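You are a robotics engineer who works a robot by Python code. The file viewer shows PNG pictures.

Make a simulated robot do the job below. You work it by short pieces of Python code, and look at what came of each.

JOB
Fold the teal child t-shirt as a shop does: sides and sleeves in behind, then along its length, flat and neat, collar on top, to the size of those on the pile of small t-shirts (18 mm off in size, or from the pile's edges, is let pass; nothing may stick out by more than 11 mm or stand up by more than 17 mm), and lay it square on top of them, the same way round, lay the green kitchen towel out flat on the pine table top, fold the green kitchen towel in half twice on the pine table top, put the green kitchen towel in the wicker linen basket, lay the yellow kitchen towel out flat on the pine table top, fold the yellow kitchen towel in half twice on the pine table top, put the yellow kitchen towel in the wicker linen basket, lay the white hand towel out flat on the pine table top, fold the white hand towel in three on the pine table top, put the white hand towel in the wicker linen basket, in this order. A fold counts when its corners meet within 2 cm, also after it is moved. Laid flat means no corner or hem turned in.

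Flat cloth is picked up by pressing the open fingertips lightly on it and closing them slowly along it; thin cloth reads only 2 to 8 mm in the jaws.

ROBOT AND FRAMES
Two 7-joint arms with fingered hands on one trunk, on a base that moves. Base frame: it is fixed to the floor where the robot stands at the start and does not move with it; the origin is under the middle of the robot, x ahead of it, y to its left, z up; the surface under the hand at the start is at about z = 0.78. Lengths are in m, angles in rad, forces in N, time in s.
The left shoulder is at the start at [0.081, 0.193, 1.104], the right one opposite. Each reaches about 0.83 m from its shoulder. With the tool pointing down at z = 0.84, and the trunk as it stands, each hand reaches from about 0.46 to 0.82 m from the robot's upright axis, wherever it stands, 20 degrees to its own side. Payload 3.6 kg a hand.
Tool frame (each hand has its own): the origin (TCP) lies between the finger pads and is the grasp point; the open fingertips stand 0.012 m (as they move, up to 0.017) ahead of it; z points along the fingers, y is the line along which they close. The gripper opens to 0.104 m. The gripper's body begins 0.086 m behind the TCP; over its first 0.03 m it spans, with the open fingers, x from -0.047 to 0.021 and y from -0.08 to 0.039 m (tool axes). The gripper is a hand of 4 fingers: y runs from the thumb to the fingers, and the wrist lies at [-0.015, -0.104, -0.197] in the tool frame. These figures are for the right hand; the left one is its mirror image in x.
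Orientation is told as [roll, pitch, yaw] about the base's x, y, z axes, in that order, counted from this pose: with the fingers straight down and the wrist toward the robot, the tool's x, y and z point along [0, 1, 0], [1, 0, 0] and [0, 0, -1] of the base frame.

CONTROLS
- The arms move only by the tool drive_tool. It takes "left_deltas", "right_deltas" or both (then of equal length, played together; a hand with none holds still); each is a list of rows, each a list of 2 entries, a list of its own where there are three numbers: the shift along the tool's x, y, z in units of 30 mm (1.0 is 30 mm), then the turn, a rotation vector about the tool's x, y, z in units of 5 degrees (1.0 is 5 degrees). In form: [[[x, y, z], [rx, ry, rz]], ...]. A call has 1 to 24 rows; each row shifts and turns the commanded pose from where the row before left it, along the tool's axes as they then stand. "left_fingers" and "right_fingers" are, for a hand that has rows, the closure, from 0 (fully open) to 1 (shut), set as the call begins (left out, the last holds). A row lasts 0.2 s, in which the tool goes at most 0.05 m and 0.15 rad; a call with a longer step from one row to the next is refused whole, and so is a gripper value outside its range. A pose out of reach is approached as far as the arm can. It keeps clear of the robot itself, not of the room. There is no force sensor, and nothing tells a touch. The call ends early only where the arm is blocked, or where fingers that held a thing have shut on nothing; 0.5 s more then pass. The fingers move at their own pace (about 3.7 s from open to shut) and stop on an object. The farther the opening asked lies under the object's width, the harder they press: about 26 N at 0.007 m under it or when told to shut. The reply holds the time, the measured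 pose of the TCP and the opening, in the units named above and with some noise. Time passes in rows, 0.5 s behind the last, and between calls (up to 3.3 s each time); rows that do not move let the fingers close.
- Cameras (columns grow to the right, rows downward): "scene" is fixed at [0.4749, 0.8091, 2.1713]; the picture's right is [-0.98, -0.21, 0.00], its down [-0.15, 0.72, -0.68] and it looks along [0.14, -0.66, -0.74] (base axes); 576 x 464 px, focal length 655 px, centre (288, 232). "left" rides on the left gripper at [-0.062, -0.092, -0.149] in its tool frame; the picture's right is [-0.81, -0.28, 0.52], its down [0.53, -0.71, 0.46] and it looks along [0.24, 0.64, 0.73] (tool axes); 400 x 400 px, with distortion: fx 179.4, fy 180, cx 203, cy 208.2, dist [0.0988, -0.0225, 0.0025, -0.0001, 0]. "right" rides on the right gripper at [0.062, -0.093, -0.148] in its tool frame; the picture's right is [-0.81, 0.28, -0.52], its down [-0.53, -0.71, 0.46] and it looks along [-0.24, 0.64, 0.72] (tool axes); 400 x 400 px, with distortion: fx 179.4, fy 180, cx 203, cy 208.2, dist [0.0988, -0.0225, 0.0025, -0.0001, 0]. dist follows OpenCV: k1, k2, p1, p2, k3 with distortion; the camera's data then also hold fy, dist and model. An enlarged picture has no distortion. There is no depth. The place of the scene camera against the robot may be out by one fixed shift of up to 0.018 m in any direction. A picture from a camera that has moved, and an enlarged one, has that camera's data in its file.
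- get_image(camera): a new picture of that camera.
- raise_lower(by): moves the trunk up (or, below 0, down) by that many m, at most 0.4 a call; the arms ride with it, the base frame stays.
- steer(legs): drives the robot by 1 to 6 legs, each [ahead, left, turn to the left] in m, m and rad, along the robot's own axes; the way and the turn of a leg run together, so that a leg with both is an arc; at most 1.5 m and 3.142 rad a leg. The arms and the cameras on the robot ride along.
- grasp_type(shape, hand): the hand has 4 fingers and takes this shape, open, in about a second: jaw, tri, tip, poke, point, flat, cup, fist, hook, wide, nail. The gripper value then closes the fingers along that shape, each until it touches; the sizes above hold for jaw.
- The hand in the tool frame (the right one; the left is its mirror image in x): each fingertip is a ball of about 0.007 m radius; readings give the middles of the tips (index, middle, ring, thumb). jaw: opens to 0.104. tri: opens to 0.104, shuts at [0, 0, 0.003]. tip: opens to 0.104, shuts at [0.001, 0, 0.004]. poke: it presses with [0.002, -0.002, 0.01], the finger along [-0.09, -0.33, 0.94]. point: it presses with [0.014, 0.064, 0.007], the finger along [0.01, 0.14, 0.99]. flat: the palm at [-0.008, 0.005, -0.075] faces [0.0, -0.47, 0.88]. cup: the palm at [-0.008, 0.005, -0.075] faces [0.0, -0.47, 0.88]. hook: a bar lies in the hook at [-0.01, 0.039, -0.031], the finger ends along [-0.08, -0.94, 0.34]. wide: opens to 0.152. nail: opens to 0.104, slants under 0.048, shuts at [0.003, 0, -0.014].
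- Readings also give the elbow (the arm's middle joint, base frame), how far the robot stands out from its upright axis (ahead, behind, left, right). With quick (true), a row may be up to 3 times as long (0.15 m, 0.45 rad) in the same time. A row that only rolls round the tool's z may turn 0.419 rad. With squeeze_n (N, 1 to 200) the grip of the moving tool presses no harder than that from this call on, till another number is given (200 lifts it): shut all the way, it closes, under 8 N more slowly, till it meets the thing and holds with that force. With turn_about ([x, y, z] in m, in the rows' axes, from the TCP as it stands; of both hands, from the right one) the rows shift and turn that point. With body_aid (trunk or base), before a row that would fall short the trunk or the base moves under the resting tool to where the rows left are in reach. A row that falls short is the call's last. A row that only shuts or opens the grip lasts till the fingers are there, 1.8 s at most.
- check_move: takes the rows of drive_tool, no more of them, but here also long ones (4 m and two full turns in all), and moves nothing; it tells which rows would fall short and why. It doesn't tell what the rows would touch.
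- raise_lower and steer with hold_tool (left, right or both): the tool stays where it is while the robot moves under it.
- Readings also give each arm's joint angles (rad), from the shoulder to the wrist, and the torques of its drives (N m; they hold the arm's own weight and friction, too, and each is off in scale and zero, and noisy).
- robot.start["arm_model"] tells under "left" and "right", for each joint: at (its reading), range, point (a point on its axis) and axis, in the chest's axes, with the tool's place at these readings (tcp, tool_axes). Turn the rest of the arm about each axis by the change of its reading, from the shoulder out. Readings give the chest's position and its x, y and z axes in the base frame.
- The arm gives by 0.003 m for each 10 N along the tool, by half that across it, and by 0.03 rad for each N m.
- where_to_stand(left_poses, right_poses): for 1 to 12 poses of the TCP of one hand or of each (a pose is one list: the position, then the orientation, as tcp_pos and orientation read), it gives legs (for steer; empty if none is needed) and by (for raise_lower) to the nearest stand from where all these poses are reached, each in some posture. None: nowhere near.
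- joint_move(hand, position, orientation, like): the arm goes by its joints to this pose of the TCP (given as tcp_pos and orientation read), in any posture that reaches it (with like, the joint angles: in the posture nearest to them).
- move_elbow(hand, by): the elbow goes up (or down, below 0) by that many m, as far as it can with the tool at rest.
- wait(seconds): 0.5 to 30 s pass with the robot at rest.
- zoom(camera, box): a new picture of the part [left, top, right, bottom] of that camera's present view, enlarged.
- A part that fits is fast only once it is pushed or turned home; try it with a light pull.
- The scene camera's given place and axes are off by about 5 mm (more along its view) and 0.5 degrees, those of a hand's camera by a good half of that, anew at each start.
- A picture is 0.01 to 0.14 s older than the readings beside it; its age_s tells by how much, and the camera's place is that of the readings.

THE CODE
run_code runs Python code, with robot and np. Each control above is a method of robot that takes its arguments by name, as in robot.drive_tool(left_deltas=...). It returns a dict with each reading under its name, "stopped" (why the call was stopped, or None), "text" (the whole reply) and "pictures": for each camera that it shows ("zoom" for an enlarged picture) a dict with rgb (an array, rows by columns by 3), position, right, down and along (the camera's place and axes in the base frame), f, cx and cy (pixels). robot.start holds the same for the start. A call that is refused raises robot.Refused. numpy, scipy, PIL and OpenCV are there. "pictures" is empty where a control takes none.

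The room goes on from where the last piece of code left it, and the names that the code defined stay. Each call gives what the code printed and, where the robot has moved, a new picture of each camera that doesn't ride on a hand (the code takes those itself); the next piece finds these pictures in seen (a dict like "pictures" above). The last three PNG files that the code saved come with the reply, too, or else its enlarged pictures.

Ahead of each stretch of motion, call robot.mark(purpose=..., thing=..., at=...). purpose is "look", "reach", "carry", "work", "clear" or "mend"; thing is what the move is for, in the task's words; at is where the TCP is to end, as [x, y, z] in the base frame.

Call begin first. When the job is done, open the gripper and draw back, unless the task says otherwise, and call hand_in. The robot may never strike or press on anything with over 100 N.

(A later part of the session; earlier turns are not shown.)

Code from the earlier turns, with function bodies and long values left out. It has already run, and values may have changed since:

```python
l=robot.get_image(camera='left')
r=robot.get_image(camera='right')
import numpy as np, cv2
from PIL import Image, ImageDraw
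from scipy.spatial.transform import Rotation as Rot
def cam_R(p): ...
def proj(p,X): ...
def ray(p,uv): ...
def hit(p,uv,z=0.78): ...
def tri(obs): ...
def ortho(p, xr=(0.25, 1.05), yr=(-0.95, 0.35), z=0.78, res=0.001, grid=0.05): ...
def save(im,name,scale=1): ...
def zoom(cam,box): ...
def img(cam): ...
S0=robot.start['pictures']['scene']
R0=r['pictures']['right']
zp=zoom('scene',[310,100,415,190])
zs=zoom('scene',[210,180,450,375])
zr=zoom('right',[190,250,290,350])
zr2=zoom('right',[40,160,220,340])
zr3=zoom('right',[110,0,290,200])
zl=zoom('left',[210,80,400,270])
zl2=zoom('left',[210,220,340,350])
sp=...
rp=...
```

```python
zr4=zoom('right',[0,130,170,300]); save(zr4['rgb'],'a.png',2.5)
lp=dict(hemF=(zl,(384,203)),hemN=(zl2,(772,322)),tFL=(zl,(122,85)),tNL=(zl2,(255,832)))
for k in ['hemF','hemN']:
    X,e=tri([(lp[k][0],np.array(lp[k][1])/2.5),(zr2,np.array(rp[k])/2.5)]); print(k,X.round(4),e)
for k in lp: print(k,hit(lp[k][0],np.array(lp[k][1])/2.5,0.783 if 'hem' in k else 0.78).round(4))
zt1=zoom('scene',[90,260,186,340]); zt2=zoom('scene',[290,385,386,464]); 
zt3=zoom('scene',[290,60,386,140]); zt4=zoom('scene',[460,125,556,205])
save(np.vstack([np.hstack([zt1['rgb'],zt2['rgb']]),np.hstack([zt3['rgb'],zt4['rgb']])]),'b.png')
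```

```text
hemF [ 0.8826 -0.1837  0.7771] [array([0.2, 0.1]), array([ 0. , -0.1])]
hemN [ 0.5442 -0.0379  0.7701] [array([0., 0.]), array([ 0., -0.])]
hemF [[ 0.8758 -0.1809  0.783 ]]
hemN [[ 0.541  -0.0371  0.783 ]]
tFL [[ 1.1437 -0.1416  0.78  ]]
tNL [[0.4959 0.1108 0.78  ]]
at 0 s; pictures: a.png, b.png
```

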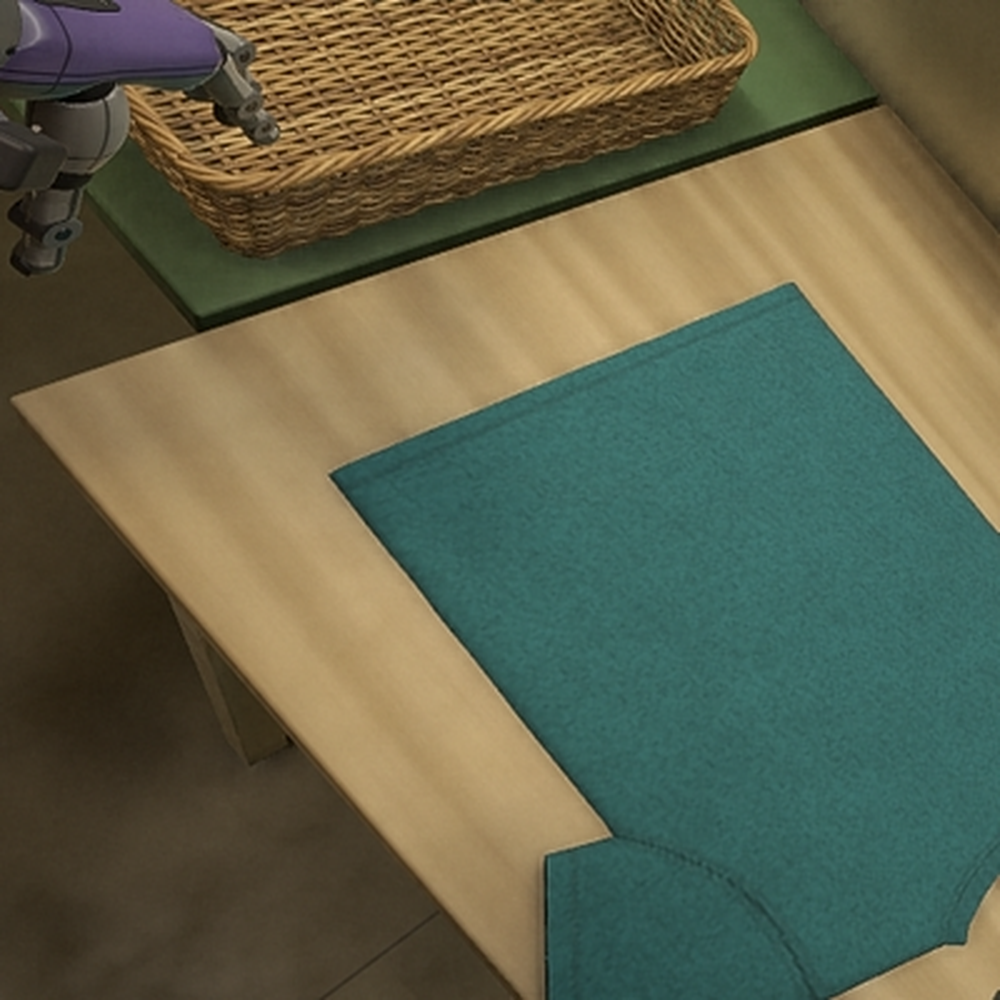

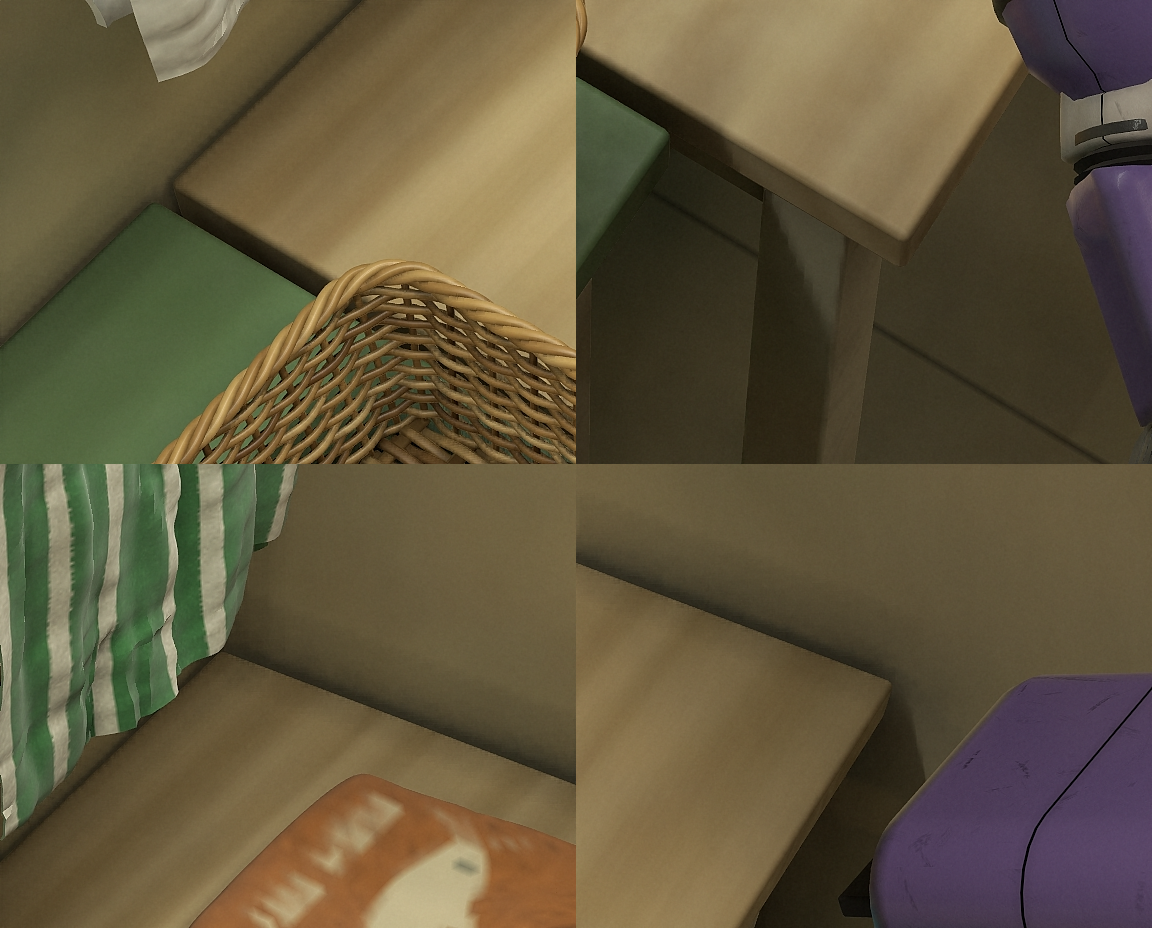

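```python
from scipy.optimize import least_squares
OBS=[] # (cam, pic, name, uv)
for k in sp: OBS.append(('scene',zs,k,np.array(sp[k])/2))
for k in rp: OBS.append(('right',zr2,k,np.array(rp[k])/2.5))
for k in lp: OBS.append(('left',lp[k][0],k,np.array(lp[k][1])/2.5))
OBS+= [('right',zr4,'tNL',np.array([10,398])/2.5),('right',zr4,'tFL',np.array([886,106])/2.5),('right',zr,'tFR',np.array([842,358])/2.5),
       ('scene',zt1,'tFL',np.array([173,185.])),('scene',zt2,'tNL',np.array([904-576,240.])),('scene',zt4,'tNR',np.array([892-576,683-464.]))]
# pile points
pp_s=dict(pColL=(884,665),pColR=(1043,472),pEye=(638,300),pShL=(735,699),pColLb=(872,769),pColRb=(1035,585))
pp_r=dict(pColL=(254,556),pColR=(414,747),pEye=(549,476),pColRb=(350,752))
for k in pp_s:
    if k in pp_r: OBS+=[('scene',zp,k,np.array(pp_s[k])/2),('right',zr,k,np.array(pp_r[k])/2.5)]
CORR={c:np.zeros(6) for c in('scene','left','right')}
def corr(p,cam,c=None):
    c=CORR[cam] if c is None else c
    R=cam_R(p); q=dict(p); q['position']=np.array(p['position'])+c[:3]@R
    R2=Rot.from_rotvec(c[3:]).as_matrix()@R
    q['right'],q['down'],q['along']=R2; return q
def bundle(OBS,zprior=(0.78,0.003),known={}):
    names=sorted({o[2] for o in OBS}); idx={n:i for i,n in enumerate(names)}
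    X0=[]
    for n in names:
        ob=[(o[1],o[3]) for o in OBS if o[2]==n]
        X0.append(known[n] if n in known else (tri(ob)[0] if len(ob)>1 else hit(*ob[0])[0]))
    def f(x):
        C=dict(scene=x[:6],left=x[6:12],right=x[12:18]); zt=x[18]; X=x[19:].reshape(-1,3); res=[]
        for cam,p,n,uv in OBS:
            e=proj(corr(p,cam,C[cam]),X[idx[n]])[0]-uv
            d=np.linalg.norm(X[idx[n]]-p['position']); res+=list(e/p['f']*d/0.001)
        res+=list(x[:3]/0.011)+list(x[3:6]/0.006)
        for o in(6,12): res+=list(x[o:o+3]/0.002)+list(x[o+3:o+6]/0.0035)
        res.append((zt-zprior[0])/zprior[1])
        for n in names:
            if n in known: res+=list((X[idx[n]]-known[n])/0.0015)
            elif n[0]=='t': res.append((X[idx[n],2]-zt+0.001)/0.001)
            elif n[0] in 'hsc' or n.startswith('pit'): res.append((X[idx[n],2]-zt-0.004)/0.0015)
        return np.array(res)
    s=least_squares(f,np.r_[np.zeros(18),0.78,np.ravel(X0)],loss='soft_l1')
    x=s.x; print('cost',s.cost,'zt',x[18]); 
    return dict(scene=x[:6],left=x[6:12],right=x[12:18]),x[18],{n:x[19:].reshape(-1,3)[idx[n]] for n in names}
CORR,ZT,PT=bundle(OBS)
for c in CORR: print(c,CORR[c].round(4))
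for n in PT: print(n,PT[n].round(4))
d=PT['tNL']-PT['tNR']; print(np.degrees(np.arctan2(-d[0],d[1])),np.linalg.norm(d)); d=PT['tFL']-PT['tNL']; print(np.degrees(np.arctan2(d[1],d[0])),np.linalg.norm(d))
```

```text
cost 10.282547698798798 zt 0.7780781225138426
scene [-0.0034 -0.0041 -0.0023 -0.0018 -0.0006 -0.002 ]
left [ 0.0007 -0.0009 -0.0011  0.0023 -0.002   0.0013]
right [-0.0012 -0.0007 -0.0001 -0.0007  0.0007 -0.0002]
colF [ 0.5639 -0.5945  0.7824]
colN [ 0.4588 -0.5501  0.7817]
hemF [ 0.877  -0.1829  0.7823]
hemN [ 0.54   -0.0395  0.7824]
pColL [ 0.4797 -0.7498  0.8263]
pColR [ 0.4401 -0.8485  0.8262]
pColRb [ 0.4373 -0.8459  0.784 ]
pEye [ 0.5724 -0.8952  0.835 ]
pitF [ 0.766  -0.4547  0.7812]
pitN [ 0.423  -0.3083  0.7821]
shF [ 0.6727 -0.5922  0.7817]
shN [ 0.3874 -0.4709  0.7816]
slF0 [ 0.8028 -0.4555  0.7826]
slF1 [ 0.8206 -0.5708  0.7821]
slN0 [ 0.3976 -0.2807  0.7821]
slN1 [ 0.2999 -0.3486  0.782 ]
tFL [ 1.1454 -0.1432  0.7773]
tFR [ 0.7518 -1.1482  0.7771]
tNL [0.4949 0.1105 0.777 ]
tNR [ 0.102  -0.8946  0.7771]
-21.35119537598142 1.079190395447928
-21.30651761329838 0.6982042405159764
at 0 s; pictures: none, as the robot has not moved
```

```python
TH=np.radians(-21.33); RT=Rot.from_euler('z',TH).as_matrix()
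def B(p): return np.array(p,float)@RT.T   # table->base
def T(p): return np.array(p,float)@RT     # base->table
def tocam(p,cam):
    q=corr(p,cam)
    for k in('position','right','down','along'): q[k]=T(q[k])
    return q
def Z(cam,box): return tocam(zoom(cam,box),cam)
def I(cam): return tocam(img(cam),cam)
for n in PT: print(n,T(PT[n]).round(4))
ZT=0.779
tzp=tocam(zp,'scene'); tzs=tocam(zs,'scene'); tS0=tocam(S0,'scene'); tR0=tocam(R0,'right'); tzr=tocam(zr,'right'); tzr3=tocam(zr3,'right')
save(ortho(tS0,(0.2,1.2),(-0.9,0.8),z=ZT+0.003,res=0.00125),'o.png')
a=ortho(tzp,(0.65,0.99),(-0.75,-0.43),z=0.832,res=0.0004,grid=0.02); b=ortho(tzr,(0.65,0.99),(-0.75,-0.43),z=0.832,res=0.0004,grid=0.02)
save(np.hstack([a,b]),'a.png')
zw=Z('scene',[40,120,220,290]); zy=Z('scene',[170,40,300,210]); zg=Z('scene',[250,0,380,135])
save(np.hstack([zw['rgb'],zy['rgb'],zg['rgb']]),'b.png')
```

```text
colF [ 0.7415 -0.3487  0.7824]
colN [ 0.6274 -0.3456  0.7817]
hemF [0.8835 0.1486 0.7823]
hemN [0.5174 0.1596 0.7824]
pColL [ 0.7196 -0.524   0.8263]
pColR [ 0.7186 -0.6303  0.8262]
pColRb [ 0.715  -0.6289  0.784 ]
pEye [ 0.8589 -0.6257  0.835 ]
pitF [ 0.8789 -0.1449  0.7812]
pitN [ 0.5061 -0.1334  0.7821]
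shF [ 0.842  -0.3069  0.7817]
shN [ 0.5322 -0.2977  0.7816]
slF0 [ 0.9135 -0.1323  0.7826]
slF1 [ 0.972  -0.2332  0.7821]
slN0 [ 0.4724 -0.1169  0.7821]
slN1 [ 0.4062 -0.2156  0.782 ]
tFL [1.119  0.2833 0.7773]
tFR [ 1.1179 -0.7961  0.7771]
tNL [0.4208 0.283  0.777 ]
tNR [ 0.4204 -0.7962  0.7771]
at 0 s; pictures: o.png, a.png, b.png
```

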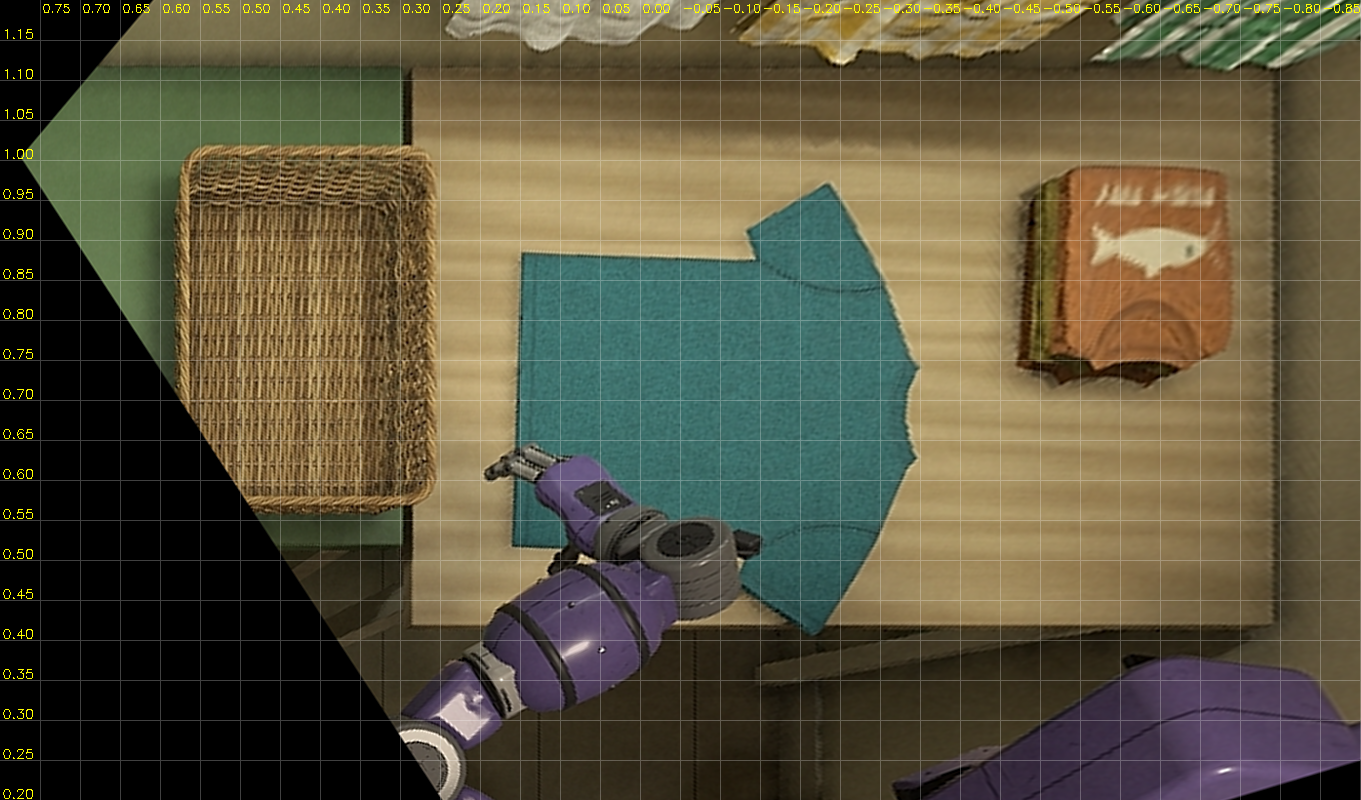

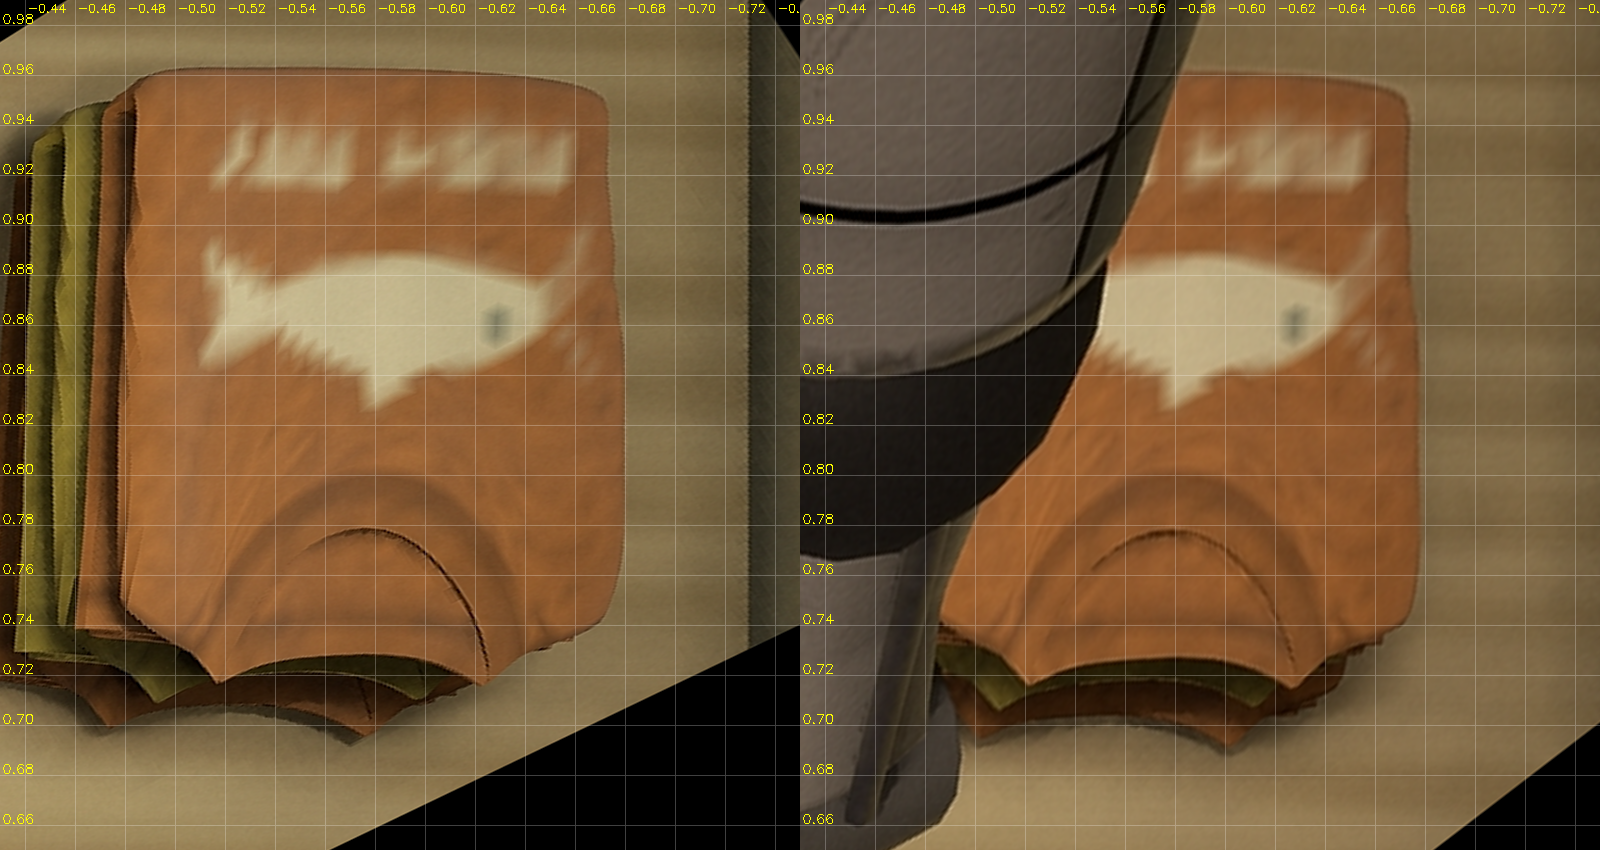

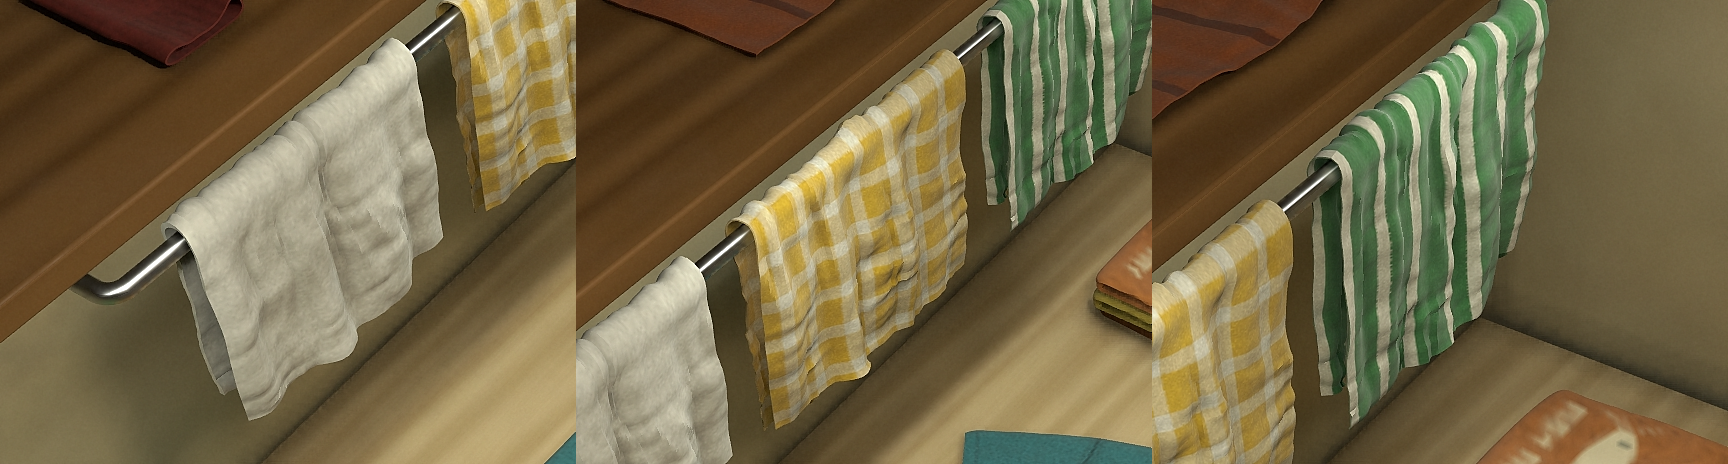

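```python
def hitu(p,uv,u):
    d=ray(p,uv); o=np.array(p['position']); t=(u-o[0])/d[:,0]; return o+d*t[:,None]
print('rail at white right',tri([(zw,(415,48)),(tzr3,np.array([462,380])/2.5)]))
print('rail at yellow left',tri([(zw,(447,17)),(tzr3,np.array([514,441])/2.5)]))
print('rail at white left',tri([(zw,(182,243)),(tzr3,np.array([198,82])/2.5)]))
print('white front left corner',tri([(zw,(249,419)),(tzr3,np.array([141,402])/2.5)]))
print('white front right corner',tri([(zw,(442,238)),(tzr3,np.array([340,617])/2.5)]))
print('yellow front left corner',tri([(zy,(776-576,429)),(tzr3,np.array([384,700])/2.5)]))
zsh=Z('right',[220,0,400,180]); save(zsh['rgb'],'a.png',2)
zb=Z('scene',[480,230,576,464]); save(zb['rgb'],'b.png',2)
for k,v in robot.start['arm_model']['left'].items(): print(k,v)
```

```text
rail at white right (array([0.9402608 , 0.15337473, 1.29156341]), [array([1.3, 4.4]), array([ 2. , -1.1])])
rail at yellow left (array([0.94747739, 0.10639872, 1.28759582]), [array([1.2, 4.3]), array([ 2., -1.])])
rail at white left (array([0.93833059, 0.40519685, 1.29144772]), [array([2.2, 5.2]), array([ 2.1, -1.2])])
white front left corner (array([0.94265922, 0.3924011 , 1.0846972 ]), [array([1.3, 2.3]), array([ 0.9, -0.5])])
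white front right corner (array([0.94039889, 0.15815723, 1.09222263]), [array([-0.1, -0.2]), array([-0.1,  0. ])])
yellow front left corner (array([0.94524717, 0.09398936, 1.06838558]), [array([0.4, 0.9]), array([ 0.4, -0.2])])
at [2.08549, 0.53704, -1.26938, 1.92772, 0.98943, -1.68354, 1.26571]
range [[-1.15192, 2.96706], [-0.40143, 2.56563], [-2.56563, 2.56563], [0.03491, 2.51327], [-2.86234, 2.86234], [-2.00713, 2.00713], [-3.00197, 3.00197]]
point [[0.02, 0.1246, 0.0], [0.02, 0.1926, 0.0], [0.09, 0.2405, 0.0396], [0.2615, 0.3283, 0.1465], [0.2848, 0.2466, 0.1926], [0.2848, 0.061, 0.2552], [0.3363, 0.061, 0.2358]]
axis [[0.0, -1.0, 0.0], [-0.4923, 0.0, 0.8704], [-0.7479, -0.5116, -0.423], [0.6023, -0.2551, -0.7564], [-0.0002, 0.9475, -0.3197], [-0.3364, -0.3011, -0.8923], [-0.9357, 0.0001, 0.3528]]
slides [False, False, False, False, False, False, False]
tcp [0.4786, 0.046, 0.1445]
tool_axes [[-0.0002, 1.0, -0.0007], [0.8448, 0.0005, 0.535], [0.535, -0.0005, -0.8448]]
at 0 s; pictures: a.png, b.png
```

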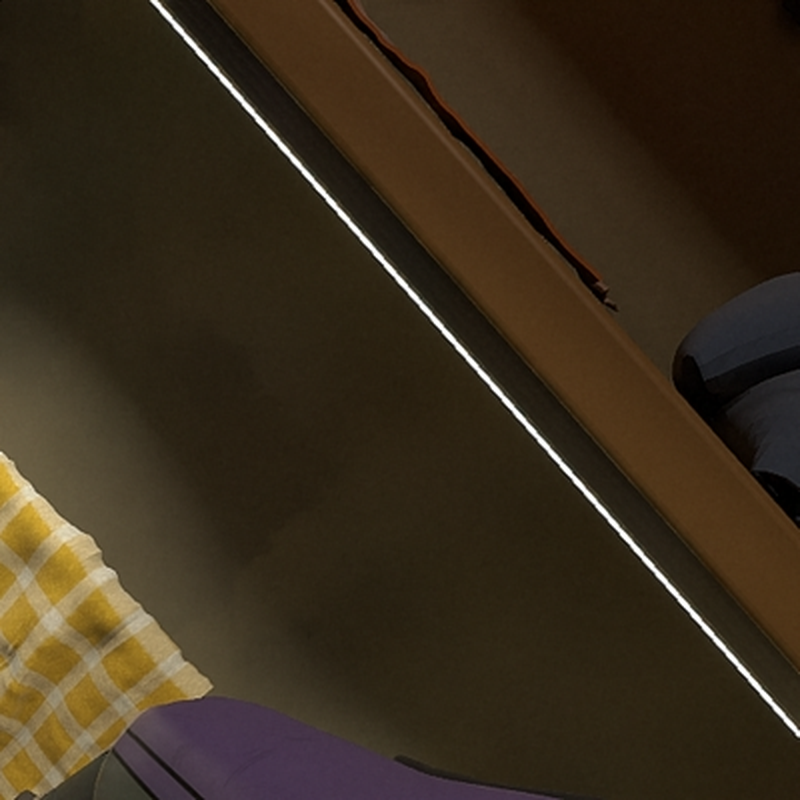

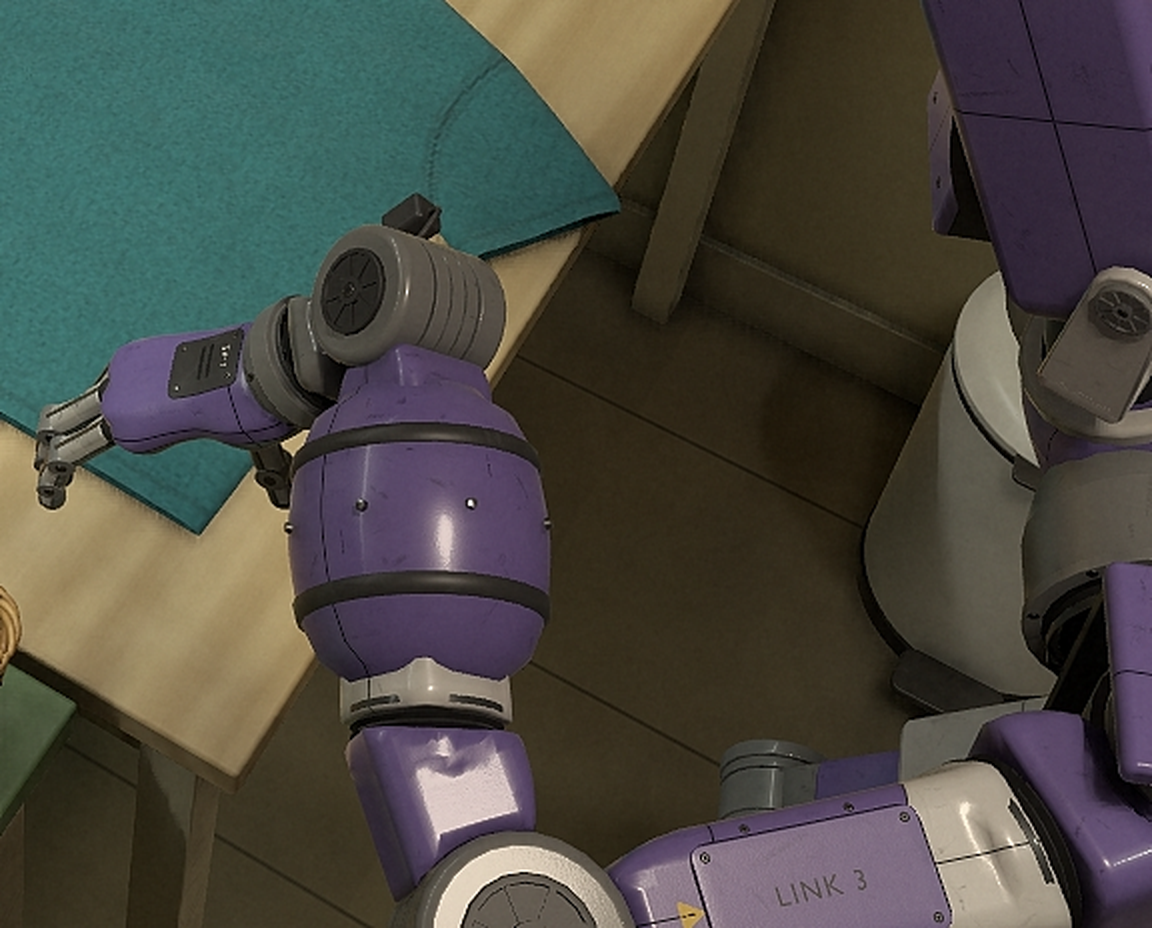

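```python
print('bin floor pts',hit(zb,np.array([(865,600),(900,680),(1000,700),(940,420)])/2,0.02).round(3))
print('bin lid',[hit(zb,np.array([(955,370),(1020,470),(1000,275)])/2,z).round(3) for z in(0.35,0.45)])
print('wheel',[hit(zb,np.array([(765,745),(905,725)])/2,z).round(3) for z in(0.1,0.2,0.3)])
print('leg foot',hit(zb,np.array([(650,320)])/2,0).round(3),'skirting',hit(zb,np.array([(800,345)])/2,0).round(3))
# shelf front top edge: line along v ; from scene & right
def line_v(obs):
    A=[];b=[]
    for p,uv in obs:
        d=ray(p,uv)[0]; n=np.array([d[2],-d[0]]); n/=np.linalg.norm(n); A.append(n); b.append(n@np.array(p['position'])[[0,2]])
    return np.linalg.lstsq(np.array(A),np.array(b),rcond=None)[0]
print('shelf top edge',line_v([(zw,(200,165)),(zsh,np.array([560,265])/2)]))
print('shelf bottom edge',line_v([(zw,(85,277)),(zsh,np.array([500,345])/2)]))
# basket
zk=Z('scene',[60,290,310,464]); save(zk['rgb'],'a.png',2)
tzr4=tocam(zr4,'right')
print('basket far-right rim',tri([(tS0,(462/3,918/3)),(tzr4,np.array([752,40])/2.5)]))
print('basket near-right rim',tri([(tS0,(868/3,1150/3)),(tzr4,np.array([235,182])/2.5)]))
print('green table corner',tri([(tocam(zt2,'scene'),(668-576,133)),(tzr4,np.array([199,319])/2.5)]))
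for nm,uv in dict(yFR=(965-576,267),yTR=(963-576,62),gTL=(1000-576,15),gFL=(1012-576,230)).items(): print(nm,hitu(zy,uv,0.935).round(3))
for nm,uv in dict(gFL=(1352-1152,428),gFR=(1515-1152,250),gTR=(1547-1152,10),gTL=(1338-1152,163),gBL=(1320-1152,395)).items(): print(nm,hitu(zg,uv,0.935).round(3),hitu(zg,uv,0.96).round(3))
```

```text
bin floor pts [[ 0.164 -0.54   0.02 ]
 [ 0.107 -0.479  0.02 ]
 [ 0.025 -0.509  0.02 ]
 [ 0.174 -0.771  0.02 ]]
bin lid [array([[ 0.177, -0.566,  0.35 ],
       [ 0.099, -0.5  ,  0.35 ],
       [ 0.179, -0.685,  0.35 ]]), array([[ 0.176, -0.485,  0.45 ],
       [ 0.102, -0.422,  0.45 ],
       [ 0.177, -0.597,  0.45 ]])]
wheel [array([[ 0.184, -0.304,  0.1  ],
       [ 0.09 , -0.388,  0.1  ]]), array([[ 0.183, -0.245,  0.2  ],
       [ 0.093, -0.325,  0.2  ]]), array([[ 0.181, -0.185,  0.3  ],
       [ 0.096, -0.261,  0.3  ]])]
leg foot [[ 0.465 -0.741  0.   ]] skirting [[ 0.324 -0.796  0.   ]]
shelf top edge [0.73469738 1.5602919 ]
shelf bottom edge [0.74646976 1.53706635]
basket far-right rim (array([0.94400605, 0.31558878, 0.88214084]), [array([-0., -0.]), array([-0.1,  0. ])])
basket near-right rim (array([0.55682337, 0.30909324, 0.87756172]), [array([-0.7, -0.5]), array([-1.3,  0.6])])
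green table corner (array([0.52138534, 0.29454125, 0.77572698]), [array([1.1, 0.8]), array([ 0.3, -0.2])])
yFR [[ 0.935 -0.187  1.065]]
yTR [[ 0.935 -0.192  1.292]]
gTL [[ 0.935 -0.251  1.309]]
gFL [[ 0.935 -0.271  1.055]]
gFL [[ 0.935 -0.272  1.054]] [[ 0.96  -0.31   1.018]]
gFR [[ 0.935 -0.526  1.078]] [[ 0.96  -0.572  1.043]]
gTR [[ 0.935 -0.554  1.284]] [[ 0.96  -0.601  1.256]]
gTL [[ 0.935 -0.253  1.302]] [[ 0.96  -0.291  1.275]]
gBL [[ 0.935 -0.227  1.115]] [[ 0.96  -0.264  1.081]]
at 0 s; pictures: a.png
```

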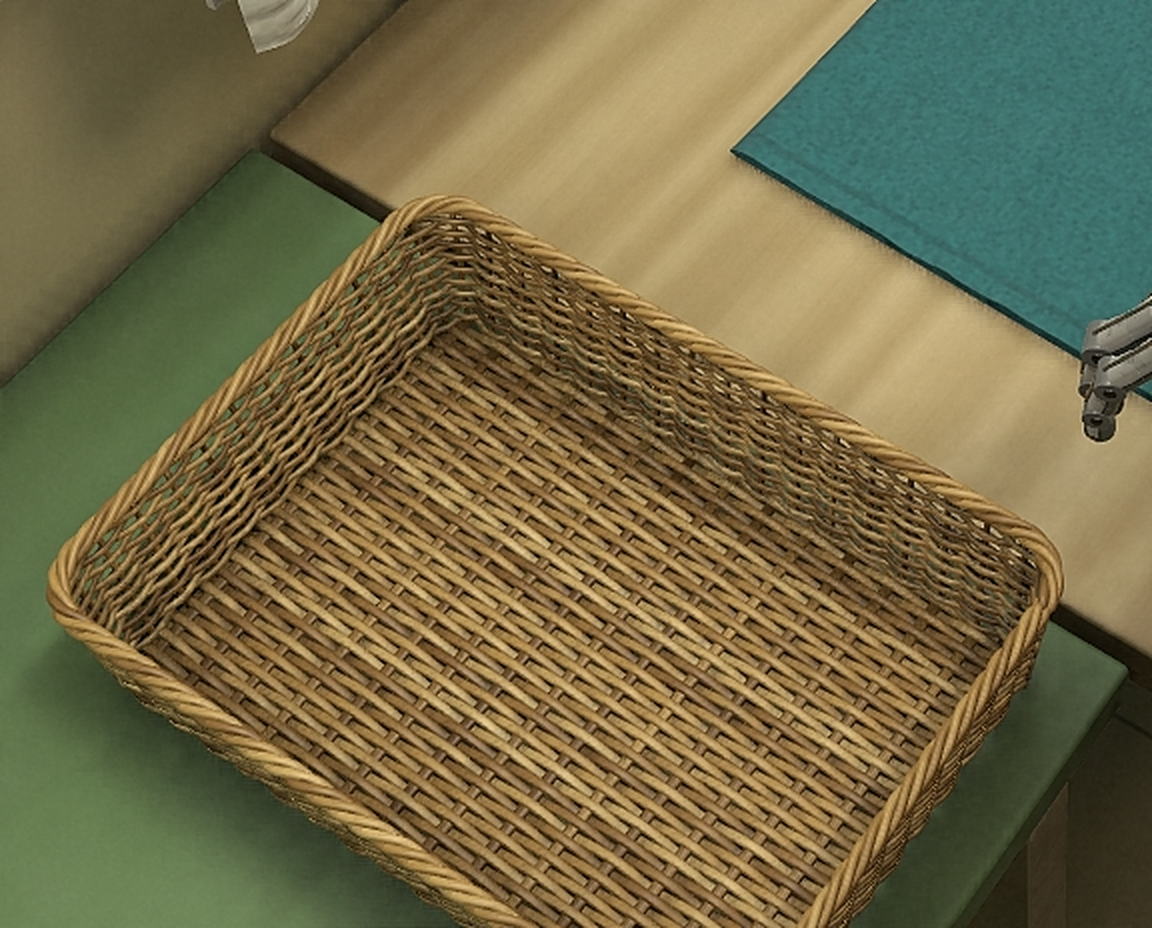

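```python
R0M=np.array([[0,1,0],[1,0,0],[0,0,-1.]]).T
def Rori(o): return Rot.from_euler('xyz',o).as_matrix()@R0M       # base-frame tool axes (columns)
def ori_of(Rb): return Rot.from_matrix(Rb@R0M.T).as_euler('xyz')
def RR(yaw=0,pitch=0,roll=0,lean=None):
    # table frame. yaw: direction of tool y; pitch>0: fingers tip toward tool's +y (forward); roll>0: fingers tip toward left (tool +x)
    R=Rot.from_euler('z',yaw,degrees=True).as_matrix()@Rot.from_euler('y',-pitch,degrees=True).as_matrix()@Rot.from_euler('x',roll,degrees=True).as_matrix()@R0M
    if lean is not None: # lean=(deg, azimuth): fingers tip toward azimuth
        az=np.radians(lean[1]); R=Rot.from_rotvec(np.radians(lean[0])*np.array([np.sin(az),-np.cos(az),0])).as_matrix()@R
    return R
def pose_list(p,R): return [float(x) for x in np.r_[B(p),ori_of(RT@R)]]
AM=robot.start['arm_model']
def fk(hand,q,full=False):
    m=AM[hand]; R=np.eye(3); t=np.zeros(3); pts=[];axs=[]
    for i in range(7):
        a=np.array(m['axis'][i]);a=a/np.linalg.norm(a); p=np.array(m['point'][i])
        pts.append(R@p+t); axs.append(R@a)
        Ri=Rot.from_rotvec(a*(q[i]-m['at'][i])).as_matrix(); t=R@(p-Ri@p)+t; R=R@Ri
    P=R@np.array(m['tcp'])+t; Rt=R@np.array(m['tool_axes']).T
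    return (P,Rt,np.array(pts),np.array(axs)) if full else (P,Rt)
ST=robot.start
def chest(st=None):
    st=st or ST; return T(st['chest position']),RT.T@np.array(st['chest axes']).T
def cur(hand,st=None):
    st=st or ST; return T(st[hand+'_tcp_pos']),RT.T@Rori(st[hand+'_orientation'])
cp,cR=chest()
for h in('left','right'):
    P,Rt,pts,axs=fk(h,ST[h+'_joint angles'],True); print(h,cp+cR@P,cur(h)[0]); print((cp+pts@cR.T).round(3))
    print(proj(tS0,cp+pts@cR.T).round()*3)
print(RR(0,30)[:,2],RR(0,0,30)[:,2],RR(0,lean=(30,90))[:,2])
w=robot.where_to_stand(left_poses=[pose_list([0.86,0.135,0.79],RR(0)),pose_list([0.70,0.135,0.80],RR(0,30))],right_poses=[pose_list([0.945,-0.23,0.79],RR(0)),pose_list([0.60,-0.22,0.80],RR(0,30))])
print(w['text'])
w=robot.where_to_stand(left_poses=[pose_list([0.73,-0.51,0.85],RR(0))],right_poses=[pose_list([0.73,-0.65,0.85],RR(0))])
print(w['text'])
```

```text
left [0.49164191 0.24203091 0.9811045 ] [0.49158805 0.24134142 0.9808    ]
[[0.03  0.146 1.104]
 [0.005 0.209 1.104]
 [0.063 0.283 1.1  ]
 [0.219 0.438 1.099]
 [0.29  0.378 1.125]
 [0.389 0.218 1.178]
 [0.42  0.23  1.134]]
[[1746. 1182.]
 [1755. 1287.]
 [1614. 1338.]
 [1248. 1416.]
 [1188. 1245.]
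 [1173.  927.]
 [1113.  957.]]
right [ 0.44604932 -0.21489555  1.40871567] [ 0.44620057 -0.21481401  1.4085    ]
[[ 0.121 -0.087  1.104]
 [ 0.146 -0.15   1.104]
 [ 0.168 -0.209  1.174]
 [ 0.23  -0.325  1.35 ]
 [ 0.27  -0.325  1.438]
 [ 0.354 -0.267  1.606]
 [ 0.385 -0.255  1.562]]
[[1713.  861.]
 [1704.  786.]
 [1731.  657.]
 [1773.  339.]
 [1758.  210.]
 [1683.  -27.]
 [1605.   36.]]
[ 0.5        0.        -0.8660254] [ 0.         0.5       -0.8660254] [ 3.06161700e-17  5.00000000e-01 -8.66025404e-01]
legs: [[0.3, -0.15, 0.0]]
by: 0.1
legs: [[0.225, -0.375, 0.0], [0.0, 0.0, -0.524]]
by: 0.0
at 0 s; pictures: scene
```

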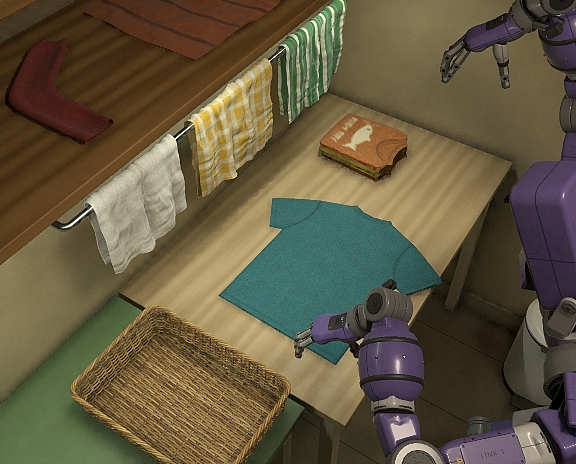

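```python
def stand(lp=None,rp=None):
    kw={}
    if lp: kw['left_poses']=[pose_list(*x) for x in lp]
    if rp: kw['right_poses']=[pose_list(*x) for x in rp]
    w=robot.where_to_stand(**kw)
    if w.get('legs') is None: return w['text']
    x,y,h=ST['robot x, y, heading']
    for a,l_,t in w['legs']:
        x+=a*np.cos(h)-l_*np.sin(h); y+=a*np.sin(h)+l_*np.cos(h); h+=t
    return T([x,y,0])[:2].round(3),round(np.degrees(h-TH),1),w['by']
for u in(0.95,1.0,1.05,1.1,1.2,1.3,1.5):
    print(u,stand([([u,0.135,0.85],RR(0))],[([u,-0.2,0.85],RR(0))]))
for v in(-0.65,-0.75,-0.9,-1.1):
    print(v,stand([([0.6,v+0.2,0.85],RR(0))],[([0.6,v,0.85],RR(0))]))
zb2=Z('scene',[480,368,576,464]); save(zb2['rgb'],'a.png',2)
zh=Z('scene',[430,10,530,100]); save(zh['rgb'],'b.png',2)
```

```text
0.95 (array([ 0.363, -0.102]), np.float64(21.3), 0.0)
1.0 (array([ 0.363, -0.102]), np.float64(6.3), 0.0)
1.05 (array([ 0.363, -0.102]), np.float64(6.3), -0.1)
1.1 (array([ 0.363, -0.102]), np.float64(6.3), -0.1)
1.2 legs: None
by: None
1.3 legs: None
by: None
1.5 legs: None
by: None
-0.65 (array([ 0.153, -0.184]), np.float64(-8.8), -0.1)
-0.75 (array([ 0.375, -0.339]), np.float64(-8.8), 0.1)
-0.9 (array([ 0.228, -1.202]), np.float64(21.3), 0.0)
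-1.1 (array([ 0.228, -1.202]), np.float64(21.3), 0.0)
at 0 s; pictures: scene, a.png, b.png
```

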